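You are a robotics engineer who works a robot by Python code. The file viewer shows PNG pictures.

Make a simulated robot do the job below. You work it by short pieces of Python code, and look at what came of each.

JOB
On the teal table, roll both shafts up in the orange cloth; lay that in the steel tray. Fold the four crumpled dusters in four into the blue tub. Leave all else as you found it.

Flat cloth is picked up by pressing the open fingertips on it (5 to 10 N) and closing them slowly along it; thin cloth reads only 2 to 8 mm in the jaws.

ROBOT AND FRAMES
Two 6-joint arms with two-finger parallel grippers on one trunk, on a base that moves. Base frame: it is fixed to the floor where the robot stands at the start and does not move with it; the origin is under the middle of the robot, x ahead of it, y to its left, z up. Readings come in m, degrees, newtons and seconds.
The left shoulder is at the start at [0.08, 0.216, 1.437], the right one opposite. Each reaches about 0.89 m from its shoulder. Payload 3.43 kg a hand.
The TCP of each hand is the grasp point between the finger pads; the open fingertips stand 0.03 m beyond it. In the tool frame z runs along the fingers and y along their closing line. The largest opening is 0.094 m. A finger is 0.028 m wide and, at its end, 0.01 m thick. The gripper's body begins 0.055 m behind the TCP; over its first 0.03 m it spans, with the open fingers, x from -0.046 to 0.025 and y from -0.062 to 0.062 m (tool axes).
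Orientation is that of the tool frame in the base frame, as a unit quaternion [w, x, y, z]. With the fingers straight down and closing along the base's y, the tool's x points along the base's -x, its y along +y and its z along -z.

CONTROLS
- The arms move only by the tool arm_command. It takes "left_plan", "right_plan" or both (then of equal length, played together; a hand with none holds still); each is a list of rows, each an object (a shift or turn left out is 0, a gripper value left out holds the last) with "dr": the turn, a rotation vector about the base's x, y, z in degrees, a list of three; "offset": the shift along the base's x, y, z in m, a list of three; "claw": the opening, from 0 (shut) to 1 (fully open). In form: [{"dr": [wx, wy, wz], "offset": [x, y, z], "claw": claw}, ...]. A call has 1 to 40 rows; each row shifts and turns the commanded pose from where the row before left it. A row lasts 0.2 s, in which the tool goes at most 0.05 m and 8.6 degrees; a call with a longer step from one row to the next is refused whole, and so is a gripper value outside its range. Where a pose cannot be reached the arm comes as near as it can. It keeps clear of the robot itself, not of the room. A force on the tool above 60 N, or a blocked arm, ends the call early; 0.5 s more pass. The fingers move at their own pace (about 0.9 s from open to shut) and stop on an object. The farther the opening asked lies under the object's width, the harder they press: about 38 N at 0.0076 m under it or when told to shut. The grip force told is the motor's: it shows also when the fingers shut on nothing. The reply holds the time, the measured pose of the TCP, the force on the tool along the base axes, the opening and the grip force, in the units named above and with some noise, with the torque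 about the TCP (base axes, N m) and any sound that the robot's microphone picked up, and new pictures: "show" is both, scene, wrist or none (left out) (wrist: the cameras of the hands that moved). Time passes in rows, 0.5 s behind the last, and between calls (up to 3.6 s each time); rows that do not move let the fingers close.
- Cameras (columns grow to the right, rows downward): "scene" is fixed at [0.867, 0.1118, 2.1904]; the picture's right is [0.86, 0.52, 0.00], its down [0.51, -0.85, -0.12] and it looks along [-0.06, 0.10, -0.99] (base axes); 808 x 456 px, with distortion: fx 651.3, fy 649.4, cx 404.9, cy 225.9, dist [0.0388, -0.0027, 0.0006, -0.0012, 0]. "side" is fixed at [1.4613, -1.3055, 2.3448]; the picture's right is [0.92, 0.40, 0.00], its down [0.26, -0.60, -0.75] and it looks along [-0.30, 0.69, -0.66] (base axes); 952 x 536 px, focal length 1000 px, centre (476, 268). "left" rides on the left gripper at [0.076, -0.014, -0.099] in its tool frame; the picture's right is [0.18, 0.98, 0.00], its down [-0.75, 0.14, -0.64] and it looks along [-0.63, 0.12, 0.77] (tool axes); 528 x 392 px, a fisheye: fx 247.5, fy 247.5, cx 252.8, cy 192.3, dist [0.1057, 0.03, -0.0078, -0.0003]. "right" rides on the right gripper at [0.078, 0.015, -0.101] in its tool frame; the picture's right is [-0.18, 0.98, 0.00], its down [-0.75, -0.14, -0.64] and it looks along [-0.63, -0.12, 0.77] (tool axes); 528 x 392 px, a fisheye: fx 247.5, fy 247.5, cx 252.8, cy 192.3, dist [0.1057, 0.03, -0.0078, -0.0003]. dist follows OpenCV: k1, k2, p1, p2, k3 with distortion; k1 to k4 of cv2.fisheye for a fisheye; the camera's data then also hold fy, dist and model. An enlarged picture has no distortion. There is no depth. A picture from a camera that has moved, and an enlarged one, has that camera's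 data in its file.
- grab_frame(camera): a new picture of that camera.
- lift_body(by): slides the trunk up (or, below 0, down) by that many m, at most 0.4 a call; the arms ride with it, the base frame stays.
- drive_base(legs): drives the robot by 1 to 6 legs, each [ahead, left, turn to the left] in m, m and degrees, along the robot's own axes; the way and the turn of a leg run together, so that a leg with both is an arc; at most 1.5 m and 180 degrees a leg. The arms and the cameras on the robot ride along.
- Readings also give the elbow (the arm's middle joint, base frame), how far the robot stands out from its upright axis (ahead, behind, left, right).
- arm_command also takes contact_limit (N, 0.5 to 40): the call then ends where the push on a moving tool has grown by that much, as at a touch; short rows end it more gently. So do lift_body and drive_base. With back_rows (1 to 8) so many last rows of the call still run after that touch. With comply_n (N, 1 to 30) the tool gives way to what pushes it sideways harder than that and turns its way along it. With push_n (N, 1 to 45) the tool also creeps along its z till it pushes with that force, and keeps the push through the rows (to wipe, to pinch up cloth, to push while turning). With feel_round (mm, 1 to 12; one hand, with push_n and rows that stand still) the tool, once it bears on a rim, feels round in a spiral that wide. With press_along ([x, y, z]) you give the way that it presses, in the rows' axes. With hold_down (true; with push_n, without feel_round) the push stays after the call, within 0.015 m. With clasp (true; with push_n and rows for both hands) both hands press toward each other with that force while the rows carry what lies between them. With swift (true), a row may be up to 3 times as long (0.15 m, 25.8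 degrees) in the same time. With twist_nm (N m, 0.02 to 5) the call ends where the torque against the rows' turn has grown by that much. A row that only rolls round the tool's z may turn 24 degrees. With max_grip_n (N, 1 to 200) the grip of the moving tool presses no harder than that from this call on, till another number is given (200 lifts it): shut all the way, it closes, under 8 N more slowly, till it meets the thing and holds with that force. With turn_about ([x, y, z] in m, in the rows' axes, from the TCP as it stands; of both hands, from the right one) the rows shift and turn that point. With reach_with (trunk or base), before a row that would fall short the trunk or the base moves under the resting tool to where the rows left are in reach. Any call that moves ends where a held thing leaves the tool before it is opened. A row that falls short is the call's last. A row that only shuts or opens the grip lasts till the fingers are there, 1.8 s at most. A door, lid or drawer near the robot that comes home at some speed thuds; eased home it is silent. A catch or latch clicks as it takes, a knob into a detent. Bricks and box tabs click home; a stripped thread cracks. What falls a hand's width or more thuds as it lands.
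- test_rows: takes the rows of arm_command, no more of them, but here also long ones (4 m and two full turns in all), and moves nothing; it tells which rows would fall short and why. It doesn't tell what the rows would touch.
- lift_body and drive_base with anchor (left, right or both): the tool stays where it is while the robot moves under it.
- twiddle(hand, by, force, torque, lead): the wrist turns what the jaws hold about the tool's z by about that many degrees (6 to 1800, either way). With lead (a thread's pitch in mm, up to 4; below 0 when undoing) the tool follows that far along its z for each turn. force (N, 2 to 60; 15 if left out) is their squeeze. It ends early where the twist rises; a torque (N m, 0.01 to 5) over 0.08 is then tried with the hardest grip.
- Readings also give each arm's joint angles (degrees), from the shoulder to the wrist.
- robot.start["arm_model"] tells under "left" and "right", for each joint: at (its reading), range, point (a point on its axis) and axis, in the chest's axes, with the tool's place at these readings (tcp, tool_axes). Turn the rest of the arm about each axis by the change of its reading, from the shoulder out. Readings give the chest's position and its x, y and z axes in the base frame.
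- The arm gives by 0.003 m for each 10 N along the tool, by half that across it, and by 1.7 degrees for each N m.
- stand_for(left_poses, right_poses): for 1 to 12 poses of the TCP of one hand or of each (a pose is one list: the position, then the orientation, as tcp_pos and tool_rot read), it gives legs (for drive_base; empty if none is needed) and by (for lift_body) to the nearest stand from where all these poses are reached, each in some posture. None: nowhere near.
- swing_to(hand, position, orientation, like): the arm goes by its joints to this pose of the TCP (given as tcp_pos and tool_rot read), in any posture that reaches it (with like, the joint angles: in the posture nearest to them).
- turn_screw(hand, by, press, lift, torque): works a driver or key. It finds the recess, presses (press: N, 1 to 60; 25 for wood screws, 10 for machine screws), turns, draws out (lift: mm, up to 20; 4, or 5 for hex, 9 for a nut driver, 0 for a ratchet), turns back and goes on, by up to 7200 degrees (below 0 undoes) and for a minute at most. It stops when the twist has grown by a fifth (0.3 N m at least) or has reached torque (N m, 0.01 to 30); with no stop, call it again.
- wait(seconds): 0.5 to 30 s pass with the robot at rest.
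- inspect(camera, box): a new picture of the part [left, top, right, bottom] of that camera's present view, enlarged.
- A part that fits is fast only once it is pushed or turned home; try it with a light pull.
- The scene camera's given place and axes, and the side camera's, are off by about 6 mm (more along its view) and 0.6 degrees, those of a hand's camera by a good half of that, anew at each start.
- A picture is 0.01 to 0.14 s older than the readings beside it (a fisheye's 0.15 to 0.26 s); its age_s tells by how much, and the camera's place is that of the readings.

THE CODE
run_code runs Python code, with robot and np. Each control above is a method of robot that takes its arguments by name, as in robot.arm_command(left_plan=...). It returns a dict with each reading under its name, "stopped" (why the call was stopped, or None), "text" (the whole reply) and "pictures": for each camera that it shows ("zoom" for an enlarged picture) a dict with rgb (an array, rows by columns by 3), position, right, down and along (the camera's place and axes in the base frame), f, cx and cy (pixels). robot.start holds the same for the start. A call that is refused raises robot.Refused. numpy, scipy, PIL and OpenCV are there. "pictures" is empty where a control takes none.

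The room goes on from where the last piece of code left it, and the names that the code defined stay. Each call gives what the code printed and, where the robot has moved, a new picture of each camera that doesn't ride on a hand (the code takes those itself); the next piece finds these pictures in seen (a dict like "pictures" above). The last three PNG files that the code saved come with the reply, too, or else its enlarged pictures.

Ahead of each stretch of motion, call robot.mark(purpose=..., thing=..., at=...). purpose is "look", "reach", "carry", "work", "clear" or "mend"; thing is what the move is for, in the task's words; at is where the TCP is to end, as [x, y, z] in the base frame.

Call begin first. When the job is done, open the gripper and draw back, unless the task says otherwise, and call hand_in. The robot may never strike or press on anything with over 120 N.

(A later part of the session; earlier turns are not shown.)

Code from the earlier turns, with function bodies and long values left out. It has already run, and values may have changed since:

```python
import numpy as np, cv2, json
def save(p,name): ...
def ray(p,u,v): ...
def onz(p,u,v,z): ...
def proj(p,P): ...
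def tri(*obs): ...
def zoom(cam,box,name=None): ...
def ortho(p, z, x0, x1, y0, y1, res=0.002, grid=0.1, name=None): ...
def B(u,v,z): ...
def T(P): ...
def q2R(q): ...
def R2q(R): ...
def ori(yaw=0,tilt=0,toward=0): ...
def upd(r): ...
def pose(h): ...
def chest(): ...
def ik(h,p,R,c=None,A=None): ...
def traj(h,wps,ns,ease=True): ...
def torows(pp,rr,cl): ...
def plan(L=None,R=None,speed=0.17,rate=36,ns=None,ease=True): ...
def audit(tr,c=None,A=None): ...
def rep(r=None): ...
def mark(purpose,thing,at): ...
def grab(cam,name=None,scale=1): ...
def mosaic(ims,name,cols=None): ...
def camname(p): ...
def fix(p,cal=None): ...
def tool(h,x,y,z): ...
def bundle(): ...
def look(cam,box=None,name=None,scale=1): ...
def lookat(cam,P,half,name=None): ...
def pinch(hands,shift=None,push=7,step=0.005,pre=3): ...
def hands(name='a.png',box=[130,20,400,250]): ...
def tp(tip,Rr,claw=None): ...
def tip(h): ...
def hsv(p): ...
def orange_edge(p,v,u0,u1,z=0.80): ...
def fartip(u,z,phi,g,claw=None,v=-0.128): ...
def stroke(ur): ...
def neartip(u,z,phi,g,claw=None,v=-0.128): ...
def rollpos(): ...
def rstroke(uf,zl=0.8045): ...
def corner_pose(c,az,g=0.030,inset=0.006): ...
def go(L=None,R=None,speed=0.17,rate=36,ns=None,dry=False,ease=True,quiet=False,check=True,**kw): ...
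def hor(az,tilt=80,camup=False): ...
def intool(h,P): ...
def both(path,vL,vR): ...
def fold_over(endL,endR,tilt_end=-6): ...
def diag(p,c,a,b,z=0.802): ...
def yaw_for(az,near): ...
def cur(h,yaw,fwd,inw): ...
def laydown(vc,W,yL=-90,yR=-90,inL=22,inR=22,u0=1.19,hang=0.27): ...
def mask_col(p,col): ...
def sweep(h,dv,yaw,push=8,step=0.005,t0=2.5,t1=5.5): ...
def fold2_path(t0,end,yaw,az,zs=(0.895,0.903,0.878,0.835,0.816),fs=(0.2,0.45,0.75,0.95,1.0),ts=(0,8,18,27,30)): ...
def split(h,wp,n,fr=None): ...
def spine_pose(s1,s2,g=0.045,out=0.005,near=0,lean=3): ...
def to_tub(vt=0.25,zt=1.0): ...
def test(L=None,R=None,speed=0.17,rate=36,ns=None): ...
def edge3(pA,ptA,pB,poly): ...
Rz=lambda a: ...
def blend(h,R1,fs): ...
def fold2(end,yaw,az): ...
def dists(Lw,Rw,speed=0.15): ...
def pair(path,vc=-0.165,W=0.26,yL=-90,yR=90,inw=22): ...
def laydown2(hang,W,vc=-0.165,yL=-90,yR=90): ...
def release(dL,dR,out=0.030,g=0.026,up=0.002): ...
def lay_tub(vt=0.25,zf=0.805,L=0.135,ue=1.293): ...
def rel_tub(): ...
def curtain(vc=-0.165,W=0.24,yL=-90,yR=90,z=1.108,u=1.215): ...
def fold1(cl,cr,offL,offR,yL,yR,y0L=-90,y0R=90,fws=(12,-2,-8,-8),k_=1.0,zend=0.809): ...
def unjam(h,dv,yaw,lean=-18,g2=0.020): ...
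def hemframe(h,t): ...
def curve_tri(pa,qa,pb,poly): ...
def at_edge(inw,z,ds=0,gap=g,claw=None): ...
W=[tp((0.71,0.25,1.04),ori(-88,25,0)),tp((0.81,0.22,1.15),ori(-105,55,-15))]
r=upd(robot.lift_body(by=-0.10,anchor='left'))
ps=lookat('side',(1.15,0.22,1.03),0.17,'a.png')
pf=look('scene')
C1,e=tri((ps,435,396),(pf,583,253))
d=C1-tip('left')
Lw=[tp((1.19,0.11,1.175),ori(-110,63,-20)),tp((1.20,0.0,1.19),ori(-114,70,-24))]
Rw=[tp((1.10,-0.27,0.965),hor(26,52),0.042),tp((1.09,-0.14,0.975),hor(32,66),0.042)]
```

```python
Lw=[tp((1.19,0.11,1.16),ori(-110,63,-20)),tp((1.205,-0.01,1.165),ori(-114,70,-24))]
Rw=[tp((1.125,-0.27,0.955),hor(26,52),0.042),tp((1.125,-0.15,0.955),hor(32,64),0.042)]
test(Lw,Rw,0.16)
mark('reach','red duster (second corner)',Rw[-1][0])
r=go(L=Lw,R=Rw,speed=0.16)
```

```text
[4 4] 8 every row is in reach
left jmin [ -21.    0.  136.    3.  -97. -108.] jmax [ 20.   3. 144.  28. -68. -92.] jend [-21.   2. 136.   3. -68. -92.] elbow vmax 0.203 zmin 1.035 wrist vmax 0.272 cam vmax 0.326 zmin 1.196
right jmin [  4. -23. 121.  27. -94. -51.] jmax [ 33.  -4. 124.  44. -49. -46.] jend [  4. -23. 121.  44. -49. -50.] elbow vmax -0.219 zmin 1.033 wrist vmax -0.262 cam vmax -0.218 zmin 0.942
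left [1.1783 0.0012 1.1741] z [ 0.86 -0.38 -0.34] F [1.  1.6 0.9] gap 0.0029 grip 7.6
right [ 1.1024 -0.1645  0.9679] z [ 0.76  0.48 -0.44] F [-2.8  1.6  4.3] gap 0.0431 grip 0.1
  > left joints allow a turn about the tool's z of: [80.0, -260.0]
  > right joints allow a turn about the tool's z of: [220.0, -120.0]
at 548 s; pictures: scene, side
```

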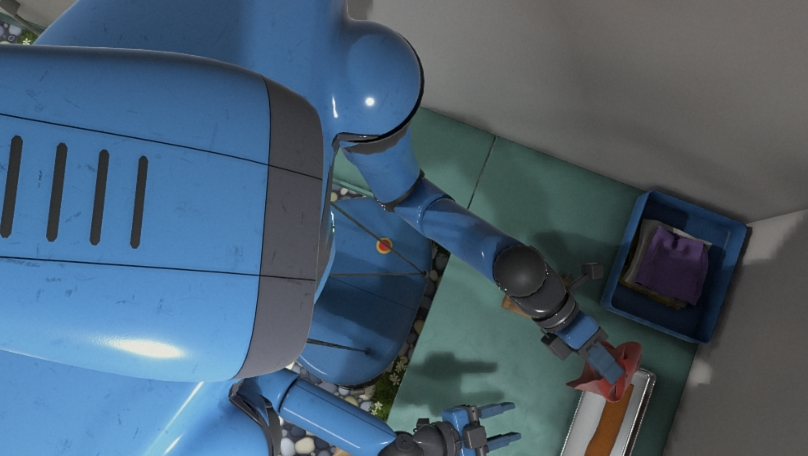

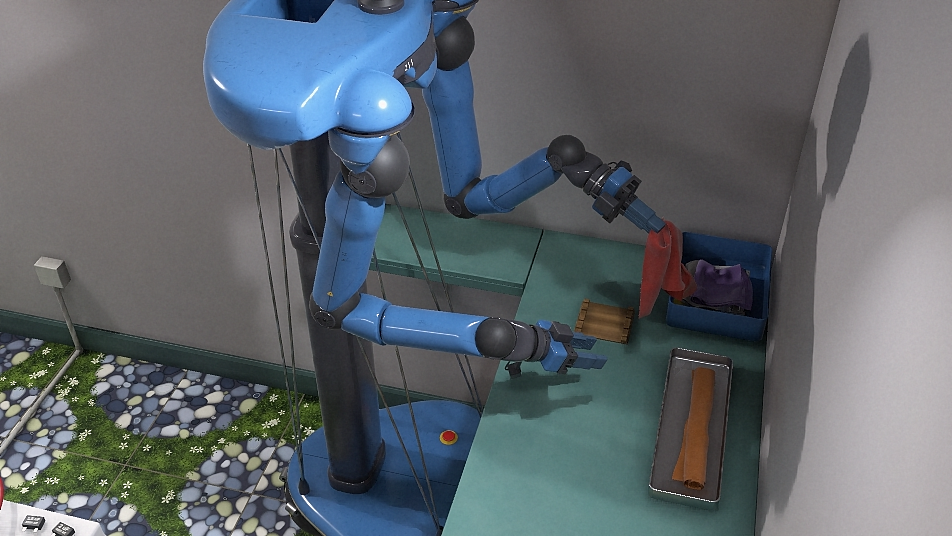

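```python
Pc=np.array([1.175,-0.04,0.98])
ps=lookat('side',Pc+np.array([0,0,0.05]),0.14,'a.png')
pc=lookat('scene',Pc,0.10,'b.png')
pr=lookat('right',Pc,0.10,'c.png')
```

```text
at 551 s; pictures: a.png, b.png, c.png
```

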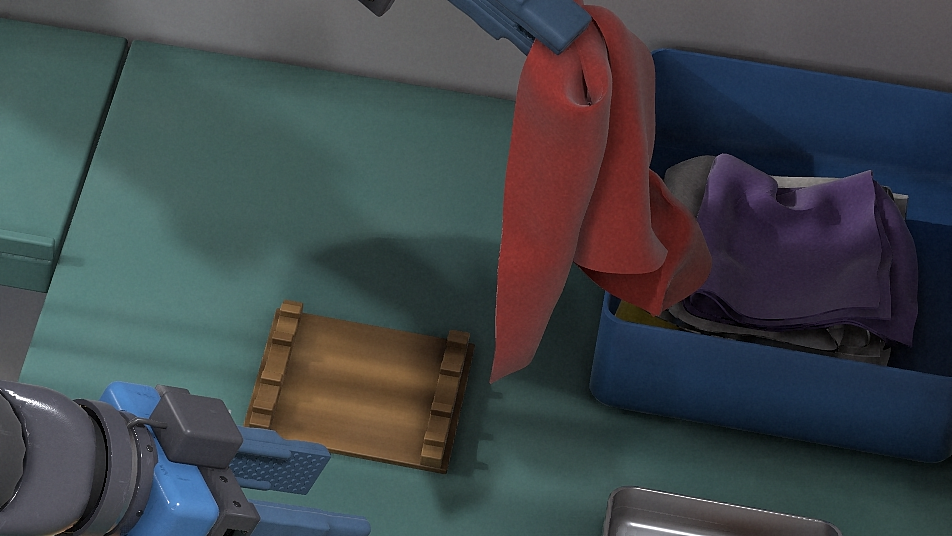

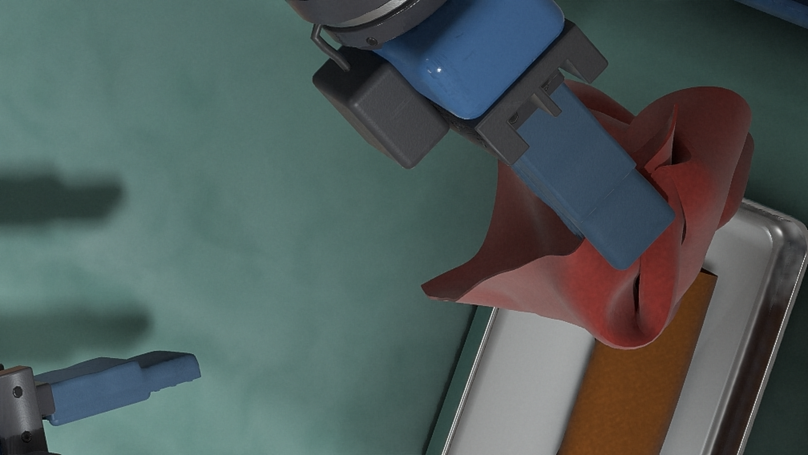

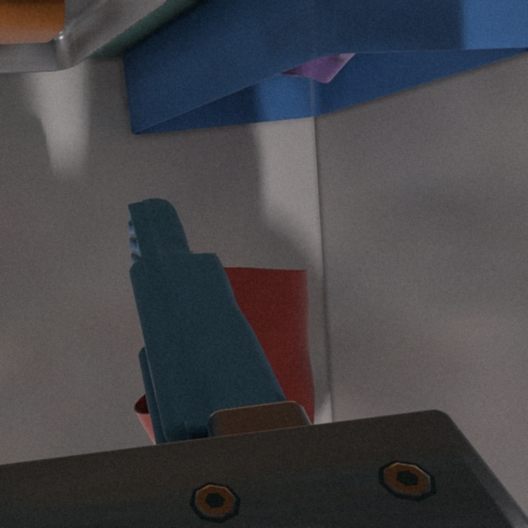

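```python
C1,e=tri((ps,491,383),(pc,421,287)); print('tip',C1,e)
hem2=[(421,287),(450,272),(472,260),(486,240),(495,205),(499,165)]
for q in [(505,377),(517,372),(527,367)]: print('hem2',q,edge3(ps,q,pc,hem2))
hem1=[(421,287),(428,295),(455,300),(470,290),(500,273),(545,258),(580,240)]
for q in [(494,350),(496,320),(498,280),(502,220)]: print('hem1',q,edge3(ps,q,pc,hem1))
print(tip('left'),np.linalg.norm(C1-tip('left')))
print(proj(pr,C1))
ps2=lookat('side',C1+np.array([0,0,0.02]),0.045,'a.png')
pl=look('left',[0,0,400,392],'b.png')
```

```text
tip [ 1.1908 -0.0597  0.9708] 7.965078243188529e-05
hem2 (505, 377) (array([ 1.1973, -0.0525,  0.9702]), np.float64(4.5654812442497145e-06))
hem2 (517, 372) (array([ 1.203 , -0.0463,  0.9694]), np.float64(7.459511531743006e-05))
hem2 (527, 367) (array([ 1.2074, -0.0409,  0.9691]), np.float64(5.264049262074236e-05))
hem1 (494, 350) (array([ 1.1898, -0.0606,  0.9952]), np.float64(9.53868892708342e-05))
hem1 (496, 320) (array([ 1.1887, -0.0592,  1.015 ]), np.float64(7.849273991889031e-05))
hem1 (498, 280) (array([ 1.1866, -0.0575,  1.0409]), np.float64(3.1401099082986925e-05))
hem1 (502, 220) (array([ 1.1839, -0.0484,  1.0735]), np.float64(2.6770789246300838e-05))
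[ 1.2041 -0.0102  1.1639] 0.19970413814424764
[[168.1987 272.9675]]
at 551 s; pictures: a.png, b.png
```

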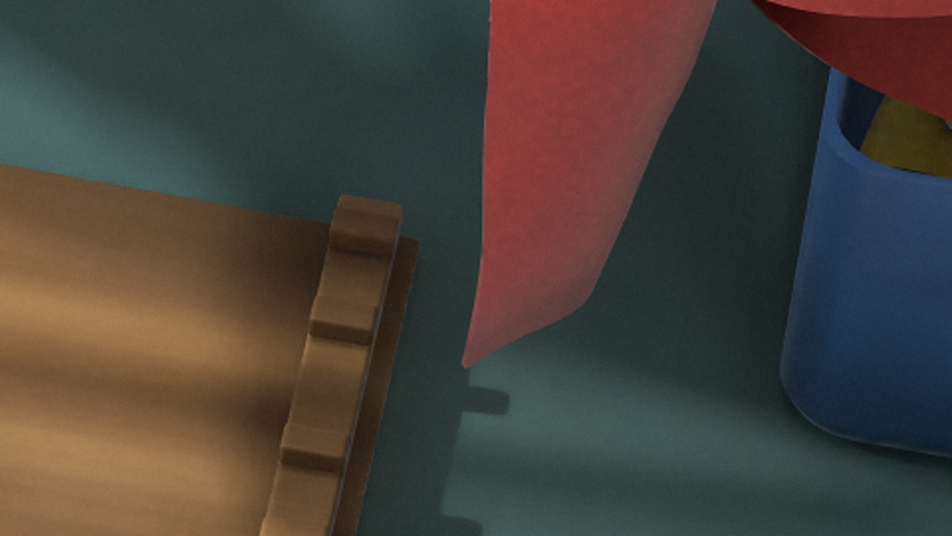

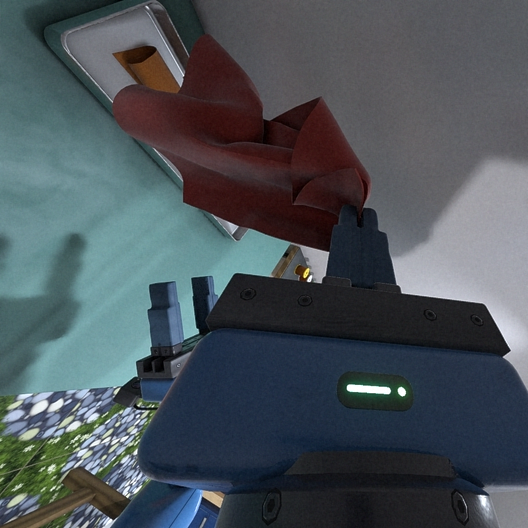

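```python
az=48; dvv=np.array([np.cos(np.radians(az)),np.sin(np.radians(az)),0]); Rh=hor(az,86)
G=np.array([1.190,-0.060,0.9865])+dvv*0.021
Rw=[tp(G-dvv*0.06,hor(45,82),0.036),tp(G-dvv*0.02,Rh,0.034),tp(G,Rh,0.03)]
test(None,Rw,[0.14,0.1,0.08])
mark('reach','red duster (second corner)',Rw[-1][0])
r=go(R=Rw,speed=[0.14,0.1,0.08])
ps=lookat('side',G,0.06,'a.png')
pr=look('right',[170,40,350,220],'b.png')
```

```text
[4 2 2] 8 every row is in reach
right jmin [ -5. -23.  98.  45. -49. -84.] jmax [  5.  -6. 121.  83. -43. -50.] jend [ -5.  -6.  98.  83. -43. -84.] elbow vmax -0.240 zmin 1.033 wrist vmax -0.219 cam vmax -0.136 zmin 0.918
left [1.1785 0.0015 1.174 ] z [ 0.86 -0.38 -0.34] F [0.9 1.5 1.1] gap 0.0029 grip 7.7
right [ 1.1837 -0.0662  0.9885] z [ 0.67  0.74 -0.07] F [-2.   1.7  5.2] gap 0.0301 grip 0.0
  > right joints allow a turn about the tool's z of: [250.0, -80.0]
at 553 s; pictures: scene, side, a.png, b.png
```

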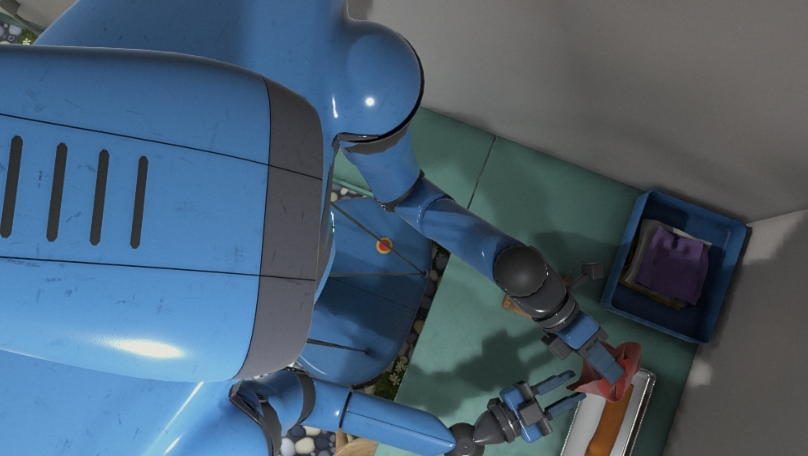

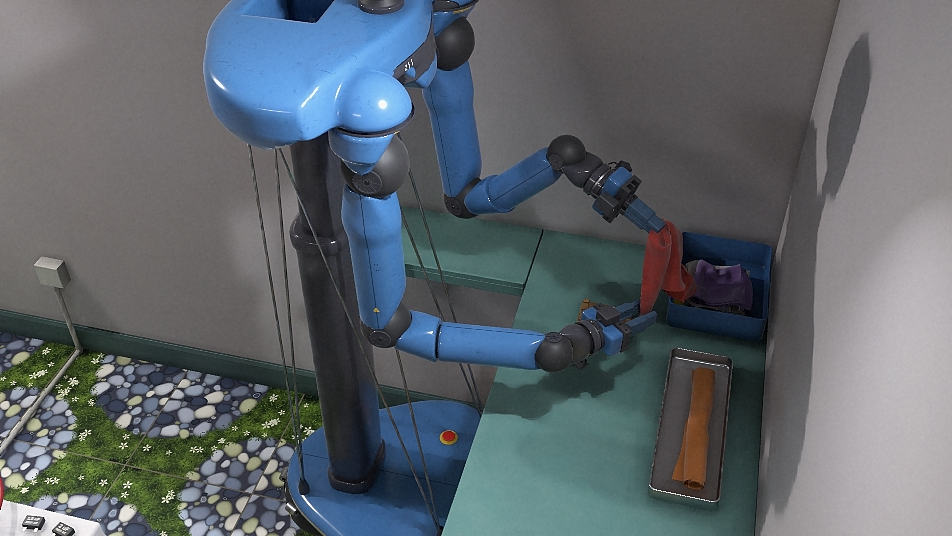

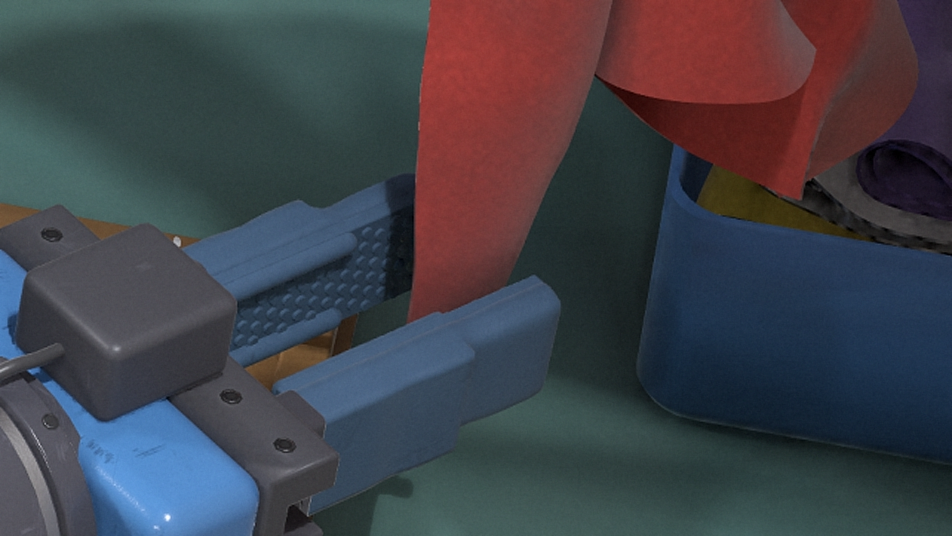

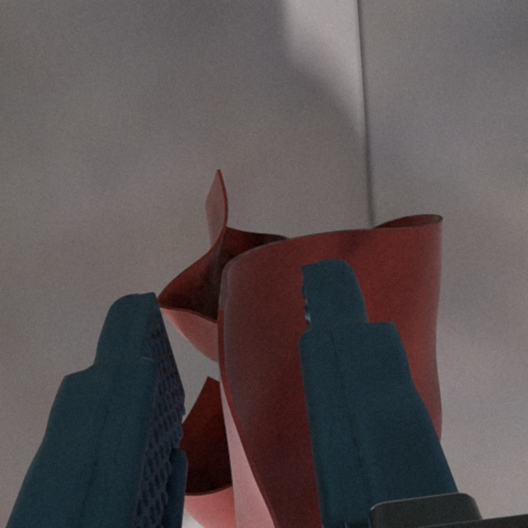

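```python
r=upd(robot.arm_command(right_plan=[{'claw':0}])); rep(r)
pr=look('right',[170,40,350,220],'b.png')
print(np.linalg.norm(tip('left')-tip('right')))
```

```text
left [1.1785 0.0014 1.174 ] z [ 0.86 -0.38 -0.34] F [0.9 1.5 1.2] gap 0.0029 grip 8.3
right [ 1.184  -0.0662  0.9882] z [ 0.67  0.74 -0.07] F [-2.2  1.   5. ] gap 0.002 grip 37.5
  > right joints allow a turn about the tool's z of: [250.0, -80.0]
0.18093067874760993
at 554 s; pictures: scene, side, b.png
```

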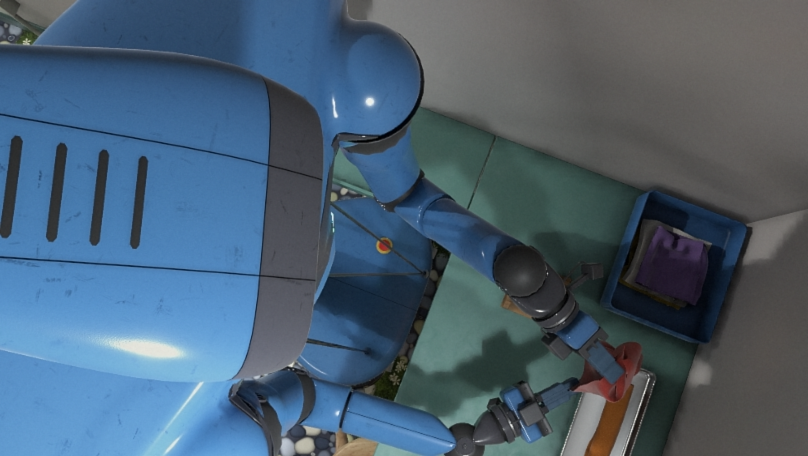

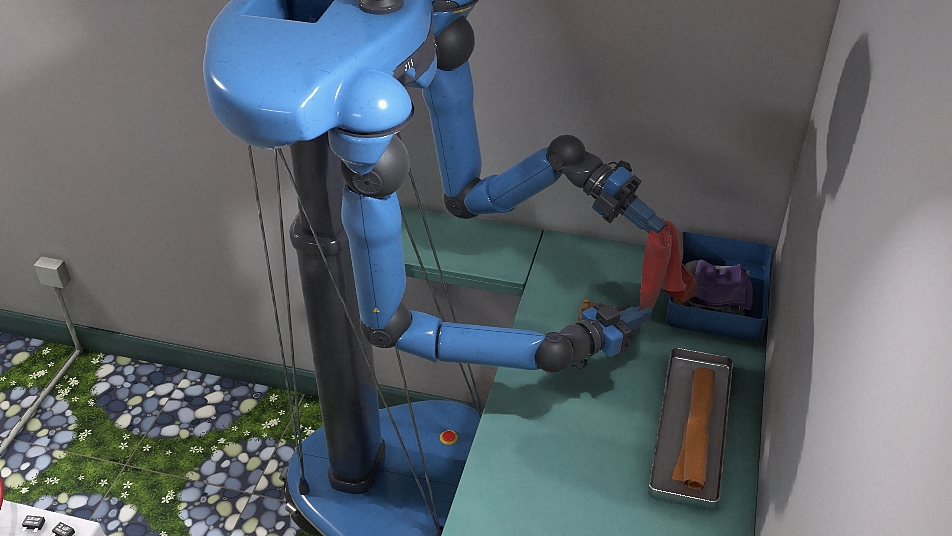

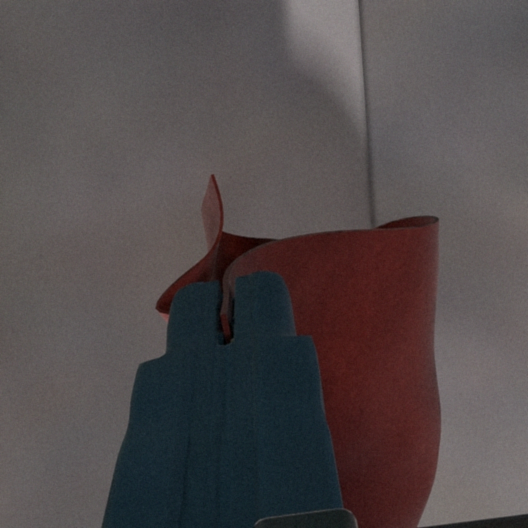

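```python
tl,tr_=tip('left'),tip('right')
eL=np.array([1.215,-0.078,1.12]); eR=np.array([1.215,-0.252,1.12])
RL=blend('left',cur('left',-90,84,22),[0.3,0.7,1]); RR=blend('right',cur('right',90,48,22),[0.35,0.72,1])
Lw=[tp(tl+(eL-tl)*np.array([f,f,g_]),R_) for f,g_,R_ in zip((0.42,0.82,1),(0.2,0.65,1),RL)]
Rw=[tp(tr_+(eR-tr_)*np.array([f,f,g_]),R_) for f,g_,R_ in zip((0.45,0.84,1),(0.33,0.78,1),RR)]
test(Lw,Rw,0.15); dists(Lw,Rw)
```

```text
[4 4 3] 11 every row is in reach
left jmin [-33.  -3. 120. -20. -67. -92.] jmax [-21.   1. 136.   3. -34. -70.] jend [-33.  -3. 120. -20. -34. -70.] elbow vmax 0.175 zmin 1.033 wrist vmax 0.079 cam vmax 0.110 zmin 1.116
right jmin [ -5.  -6.  98.  34. -97. -99.] jmax [ 17.  10. 130.  83. -43. -80.] jend [ 16.  10. 130.  34. -97. -99.] elbow vmax -0.247 zmin 1.033 wrist vmax -0.218 cam vmax -0.135 zmin 0.918
[0.181, 0.175, 0.168, 0.163, 0.159, 0.156, 0.155, 0.156, 0.159, 0.164, 0.169, 0.174]
at 554 s; pictures: scene, side
```

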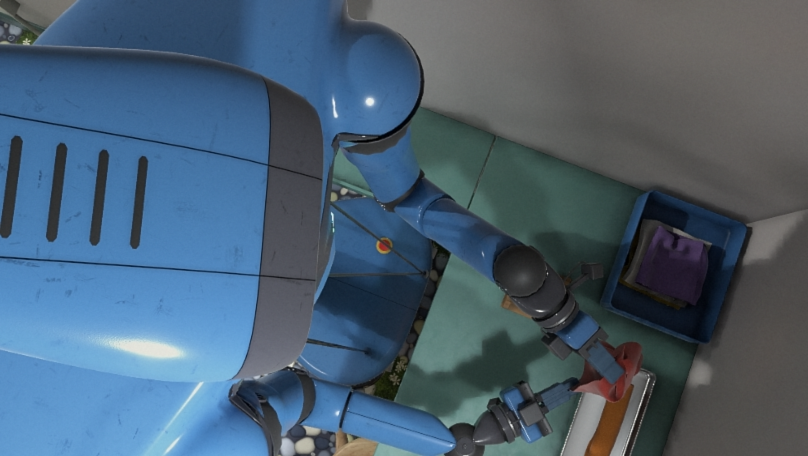

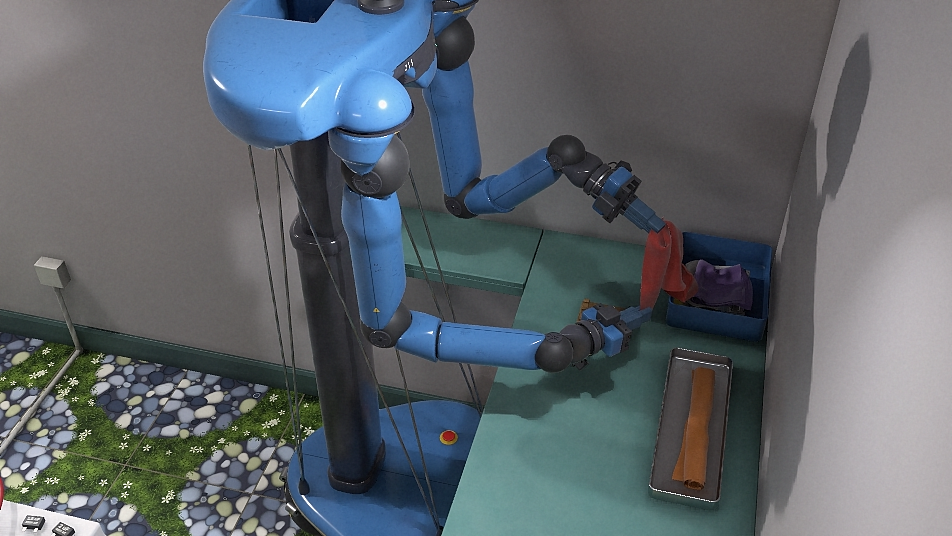

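```python
mark('work','red duster (spread between the hands)',Lw[-1][0])
r=go(L=Lw,R=Rw,speed=0.15)
ps=lookat('side',(1.22,-0.13,1.03),0.15,'a.png')
pl=look('left',[130,20,400,250]); pr=look('right',[130,20,400,250]); mosaic([pl,pr],'b.png')
```

```text
left [ 1.1874 -0.0667  1.1233] z [ 0.92 -0.37 -0.1 ] F [ 4.4 -0.4  2.5] gap 0.0029 grip 8.0
right [ 1.1943 -0.2632  1.1389] z [ 0.69  0.37 -0.62] F [-0.8  1.9  2.7] gap 0.002 grip 37.6
  > left joints allow a turn about the tool's z of: [100.0, -240.0]
  > right joints allow a turn about the tool's z of: [270.0, -70.0]
b.png tile 528 528
at 557 s; pictures: scene, side, a.png, b.png
```

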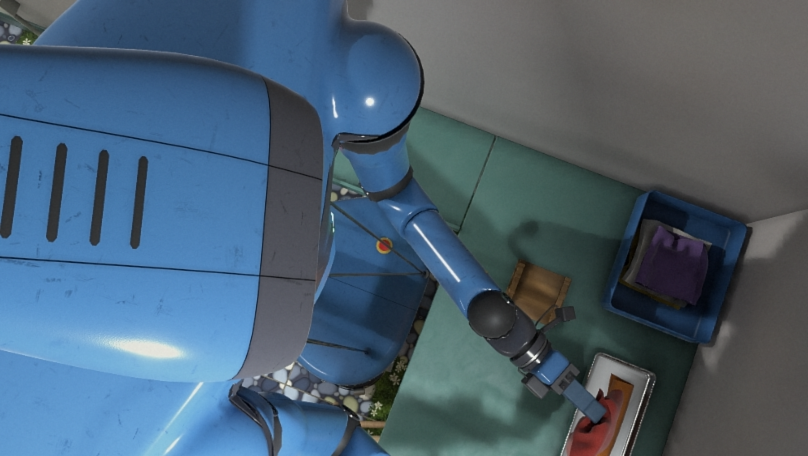

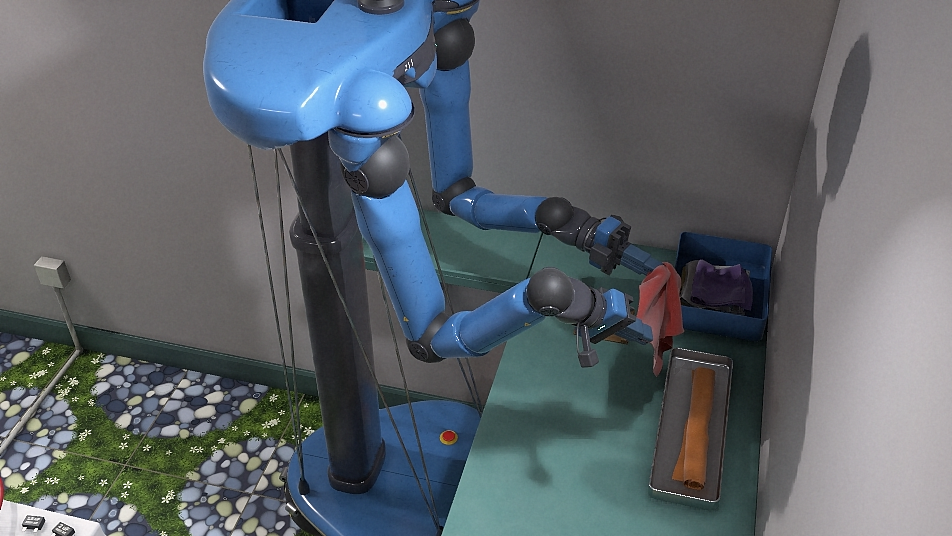

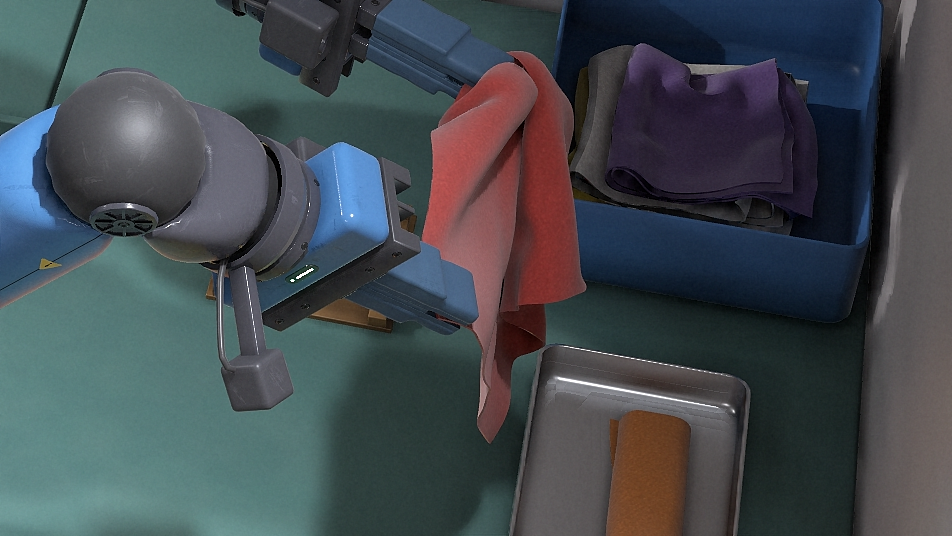

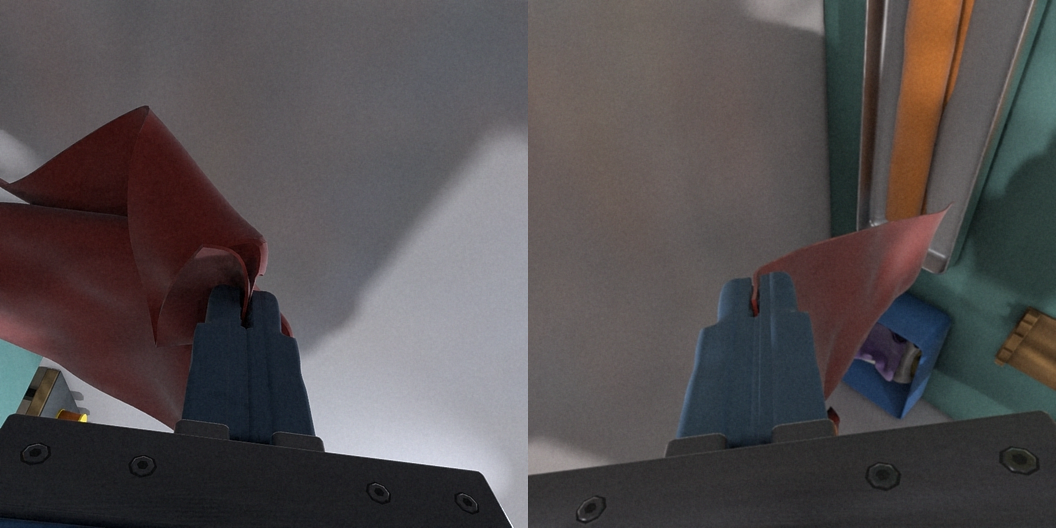

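```python
mark('mend','red duster (free the nipped fold)',pose('left')[0])
r=upd(robot.arm_command(left_plan=[{'claw':0.0065/0.094},{'offset':[0,0,0]},{'claw':0}])); rep(r)
ps=lookat('side',(1.22,-0.13,1.01),0.17,'a.png')
pl=look('left',[130,20,400,250]); pr=look('right',[130,20,400,250]); mosaic([pl,pr],'b.png')
```

```text
left [ 1.188  -0.0669  1.1234] z [ 0.92 -0.37 -0.1 ] F [ 3.9 -0.8  1.9] gap 0.0024 grip 37.8
right [ 1.1943 -0.2633  1.1392] z [ 0.69  0.37 -0.62] F [-1.1  1.6  2.5] gap 0.002 grip 37.7
  > left joints allow a turn about the tool's z of: [100.0, -240.0]
b.png tile 528 528
at 559 s; pictures: scene, side, a.png, b.png
```

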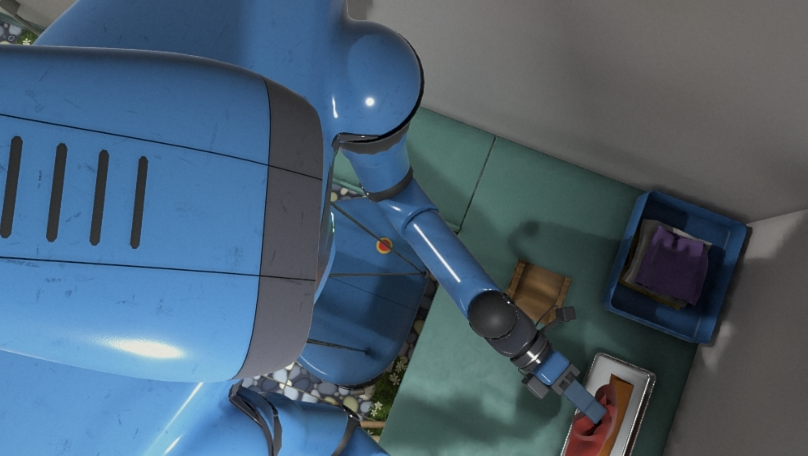

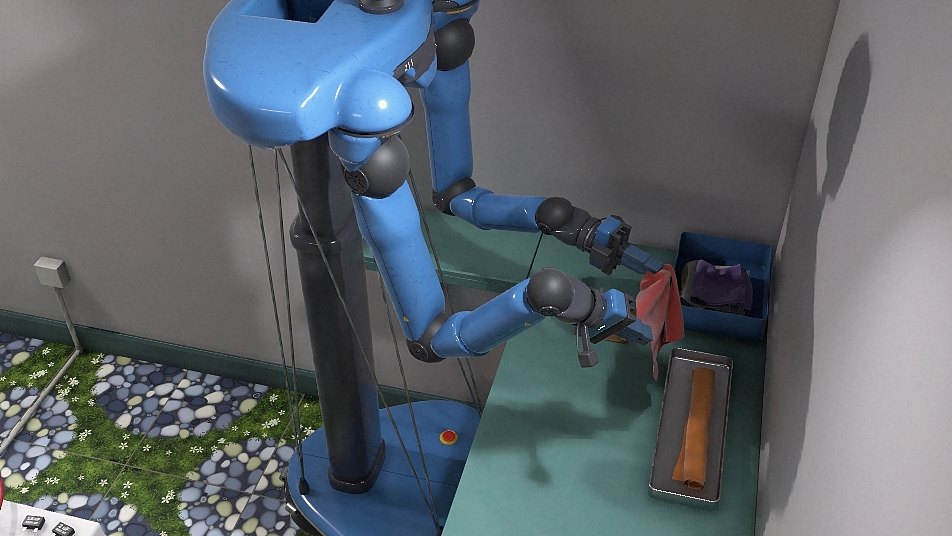

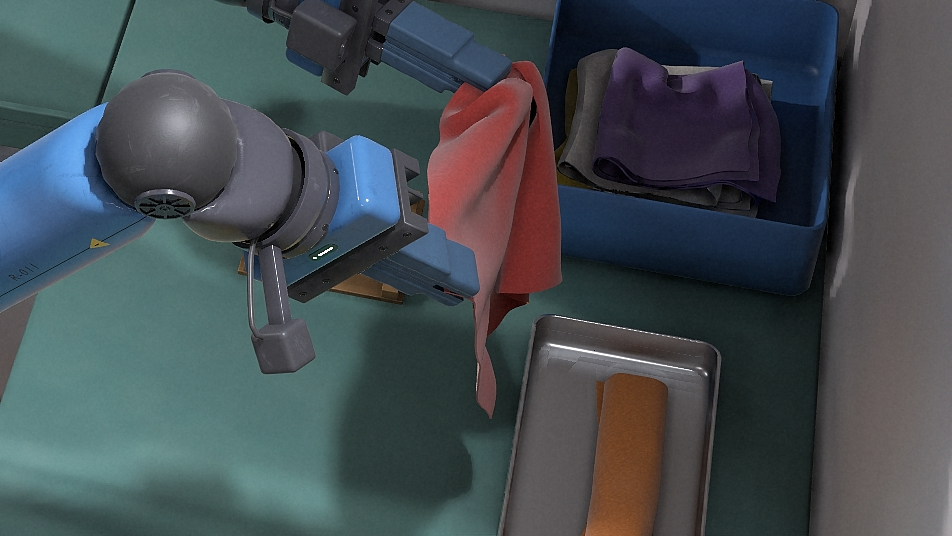

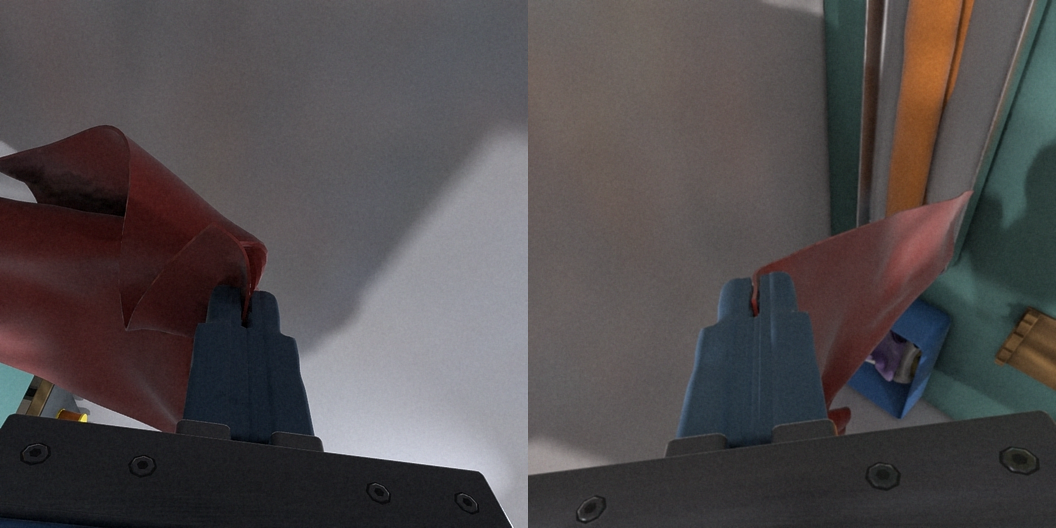

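```python
pl=look('left',[205,90,305,190],'b.png')
ps=lookat('side',(1.215,-0.08,1.11),0.04,'a.png')
pc=lookat('scene',(1.215,-0.08,1.11),0.045,'c.png')
```

```text
at 562 s; pictures: b.png, a.png, c.png
```

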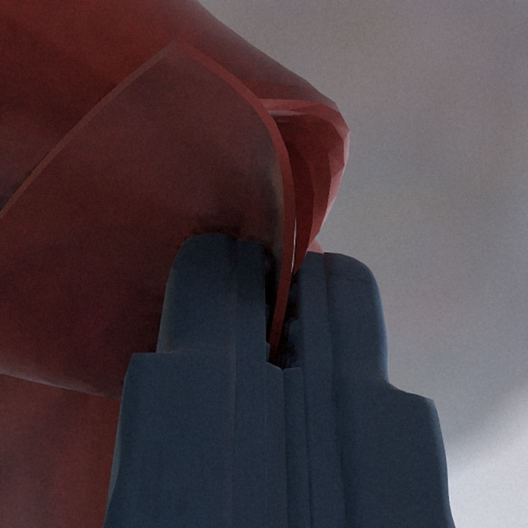

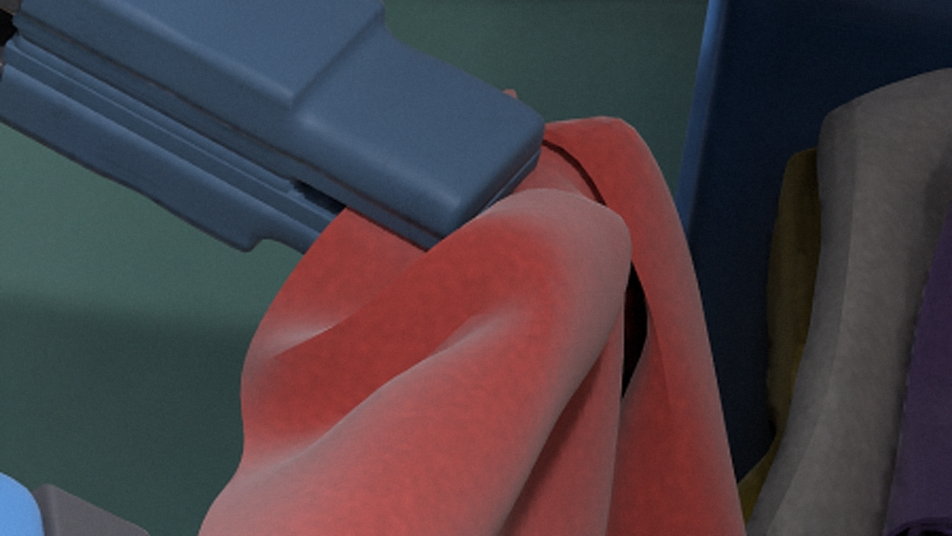

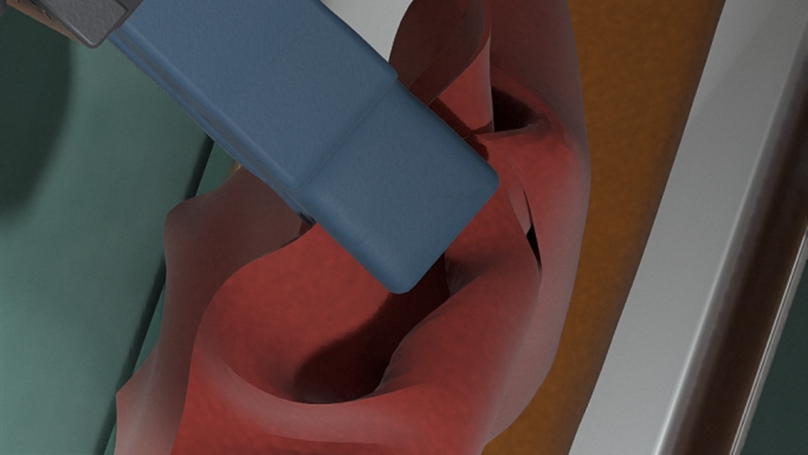

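```python
z0={'offset':[0,0,0]}
r=upd(robot.arm_command(left_plan=[{'claw':0.011/0.094},z0,z0,z0,z0,{'claw':0}])); rep(r)
ps=lookat('side',(1.22,-0.13,1.01),0.17,'a.png')
pl=look('left',[130,20,400,250]); pr=look('right',[130,20,400,250]); mosaic([pl,pr],'b.png')
```

```text
left [ 1.1875 -0.067   1.1232] z [ 0.92 -0.37 -0.1 ] F [ 4.  -0.9  2.1] gap 0.0 grip 27.0
right [ 1.1943 -0.2634  1.1391] z [ 0.69  0.37 -0.62] F [-1.1  1.5  2.4] gap 0.002 grip 38.1
  > left joints allow a turn about the tool's z of: [100.0, -240.0]
b.png tile 528 528
at 565 s; pictures: scene, side, a.png, b.png
```

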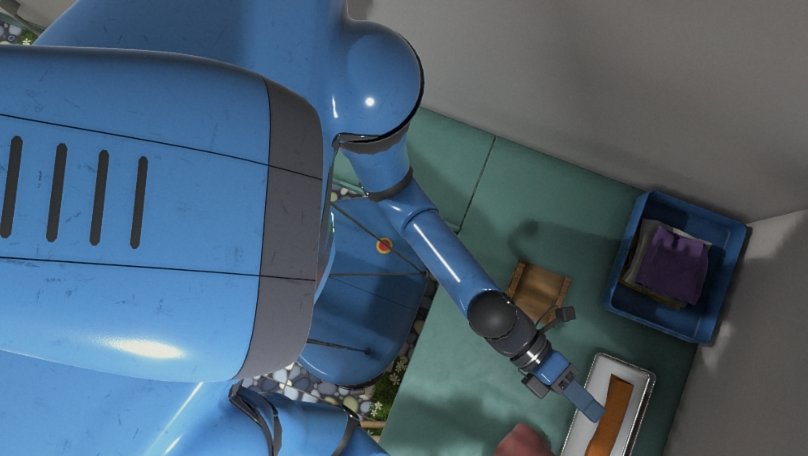

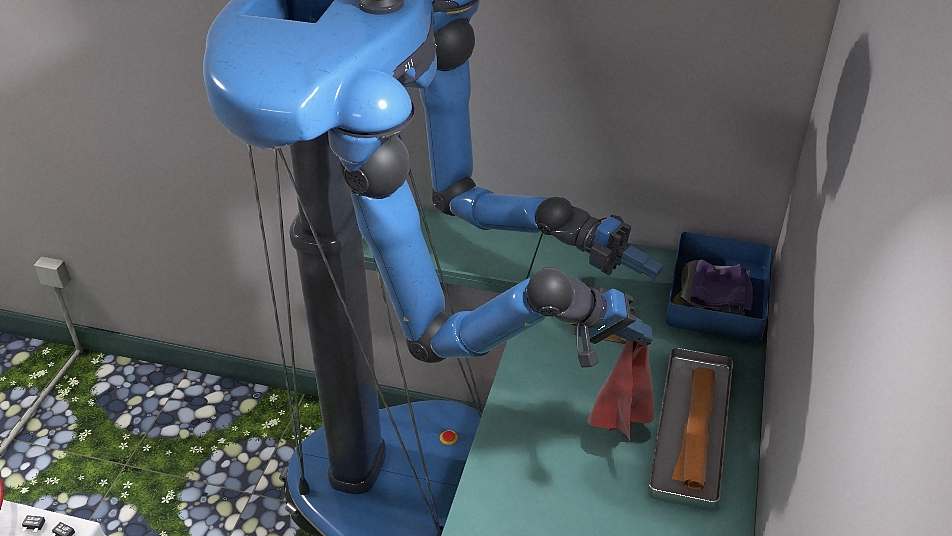

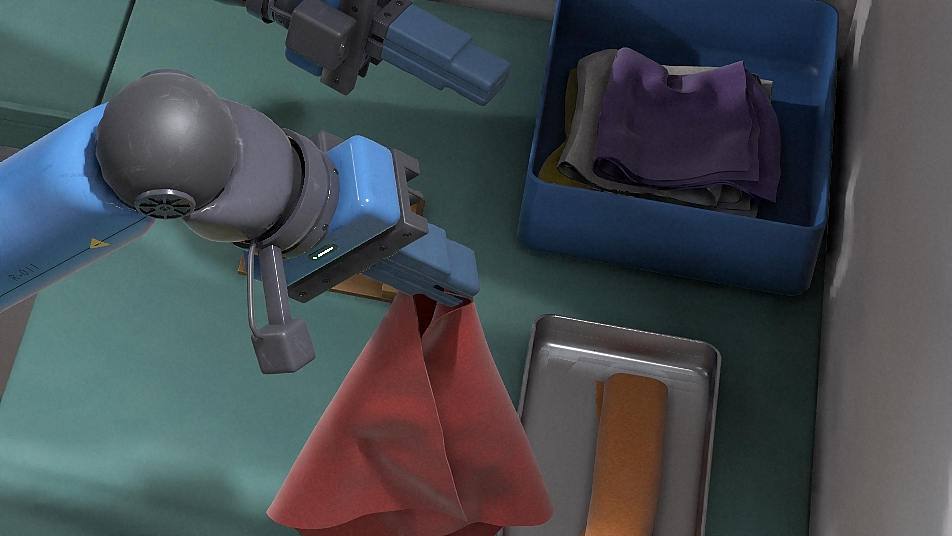

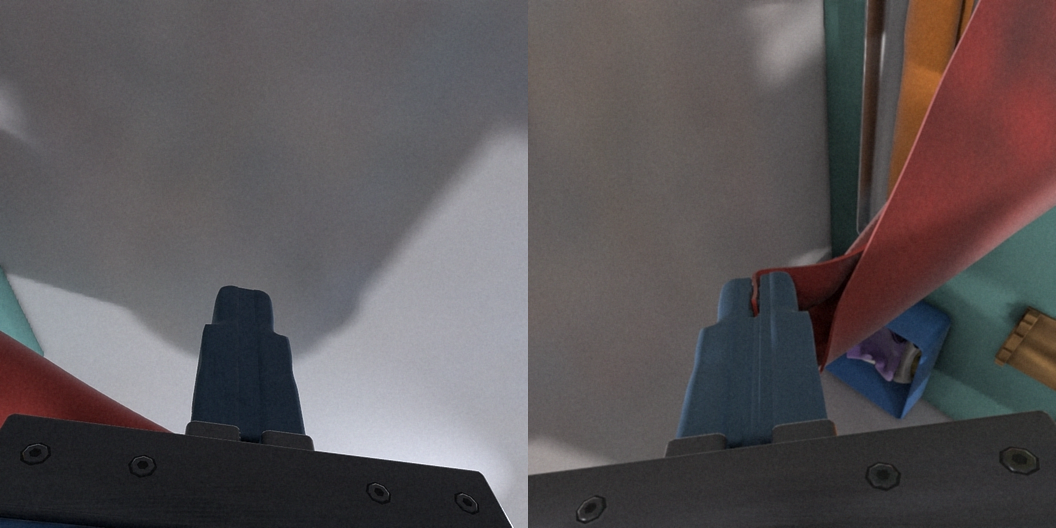

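```python
ps=lookat('side',(1.2,-0.25,0.97),0.19,'a.png')
pr=look('right',None,'b.png',2)
pl=look('left',None,'c.png',2)
```

```text
at 569 s; pictures: a.png, b.png, c.png
```

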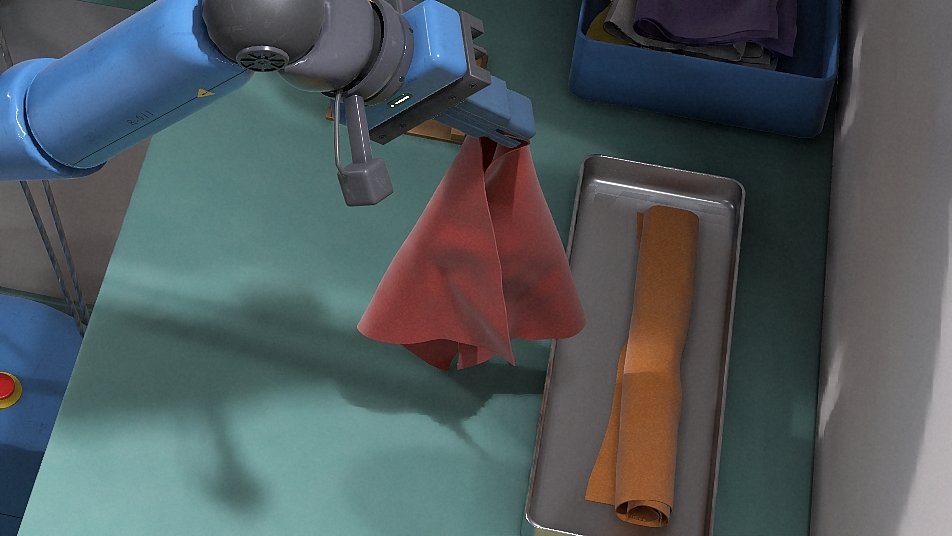

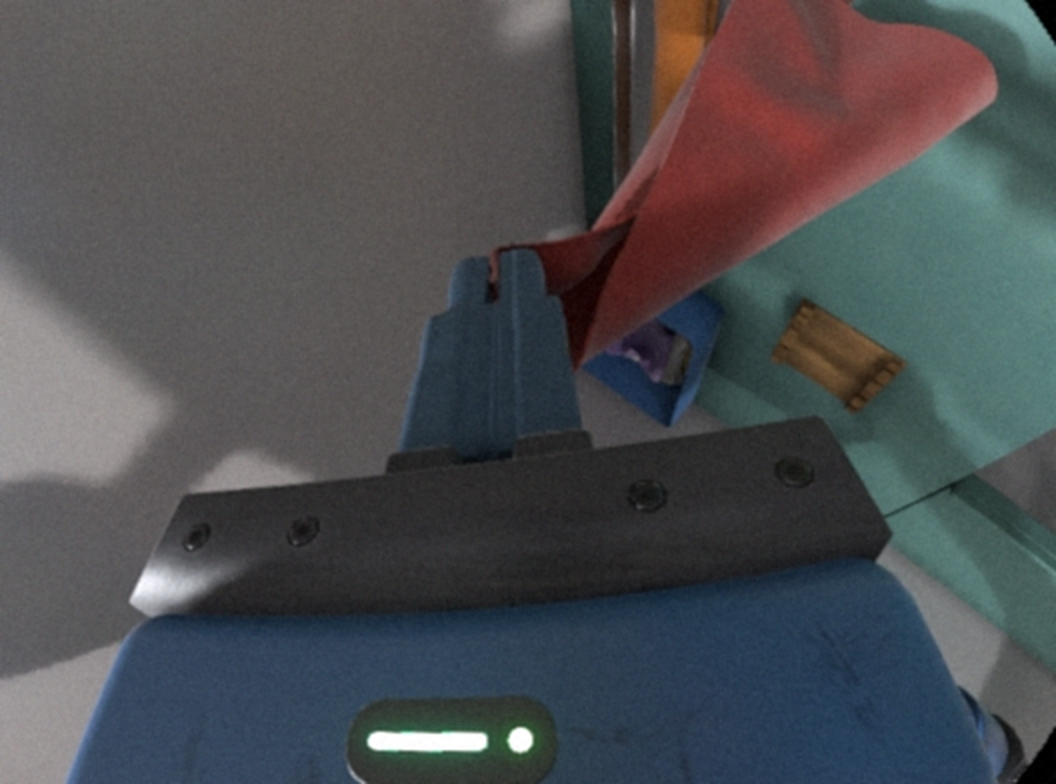

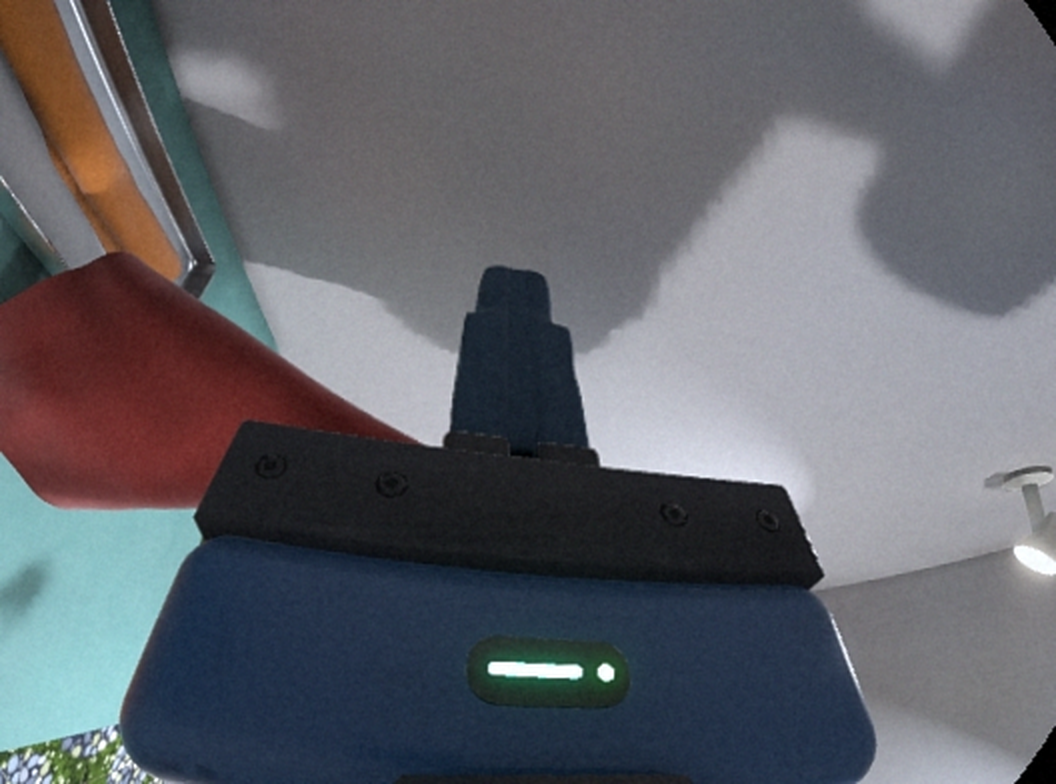

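```python
ps=look('side',[560,370,702,450],'a.png')
pr=look('right',[300,0,528,228],'b.png')
pc=look('scene',[440,366,600,456],'c.png')
print(pose('right')[1].as_matrix())
```

```text
[[ 0.2788 -0.6665  0.6914]
 [-0.9273  0.0004  0.3743]
 [-0.2497 -0.7455 -0.618 ]]
at 569 s; pictures: a.png, b.png, c.png
```

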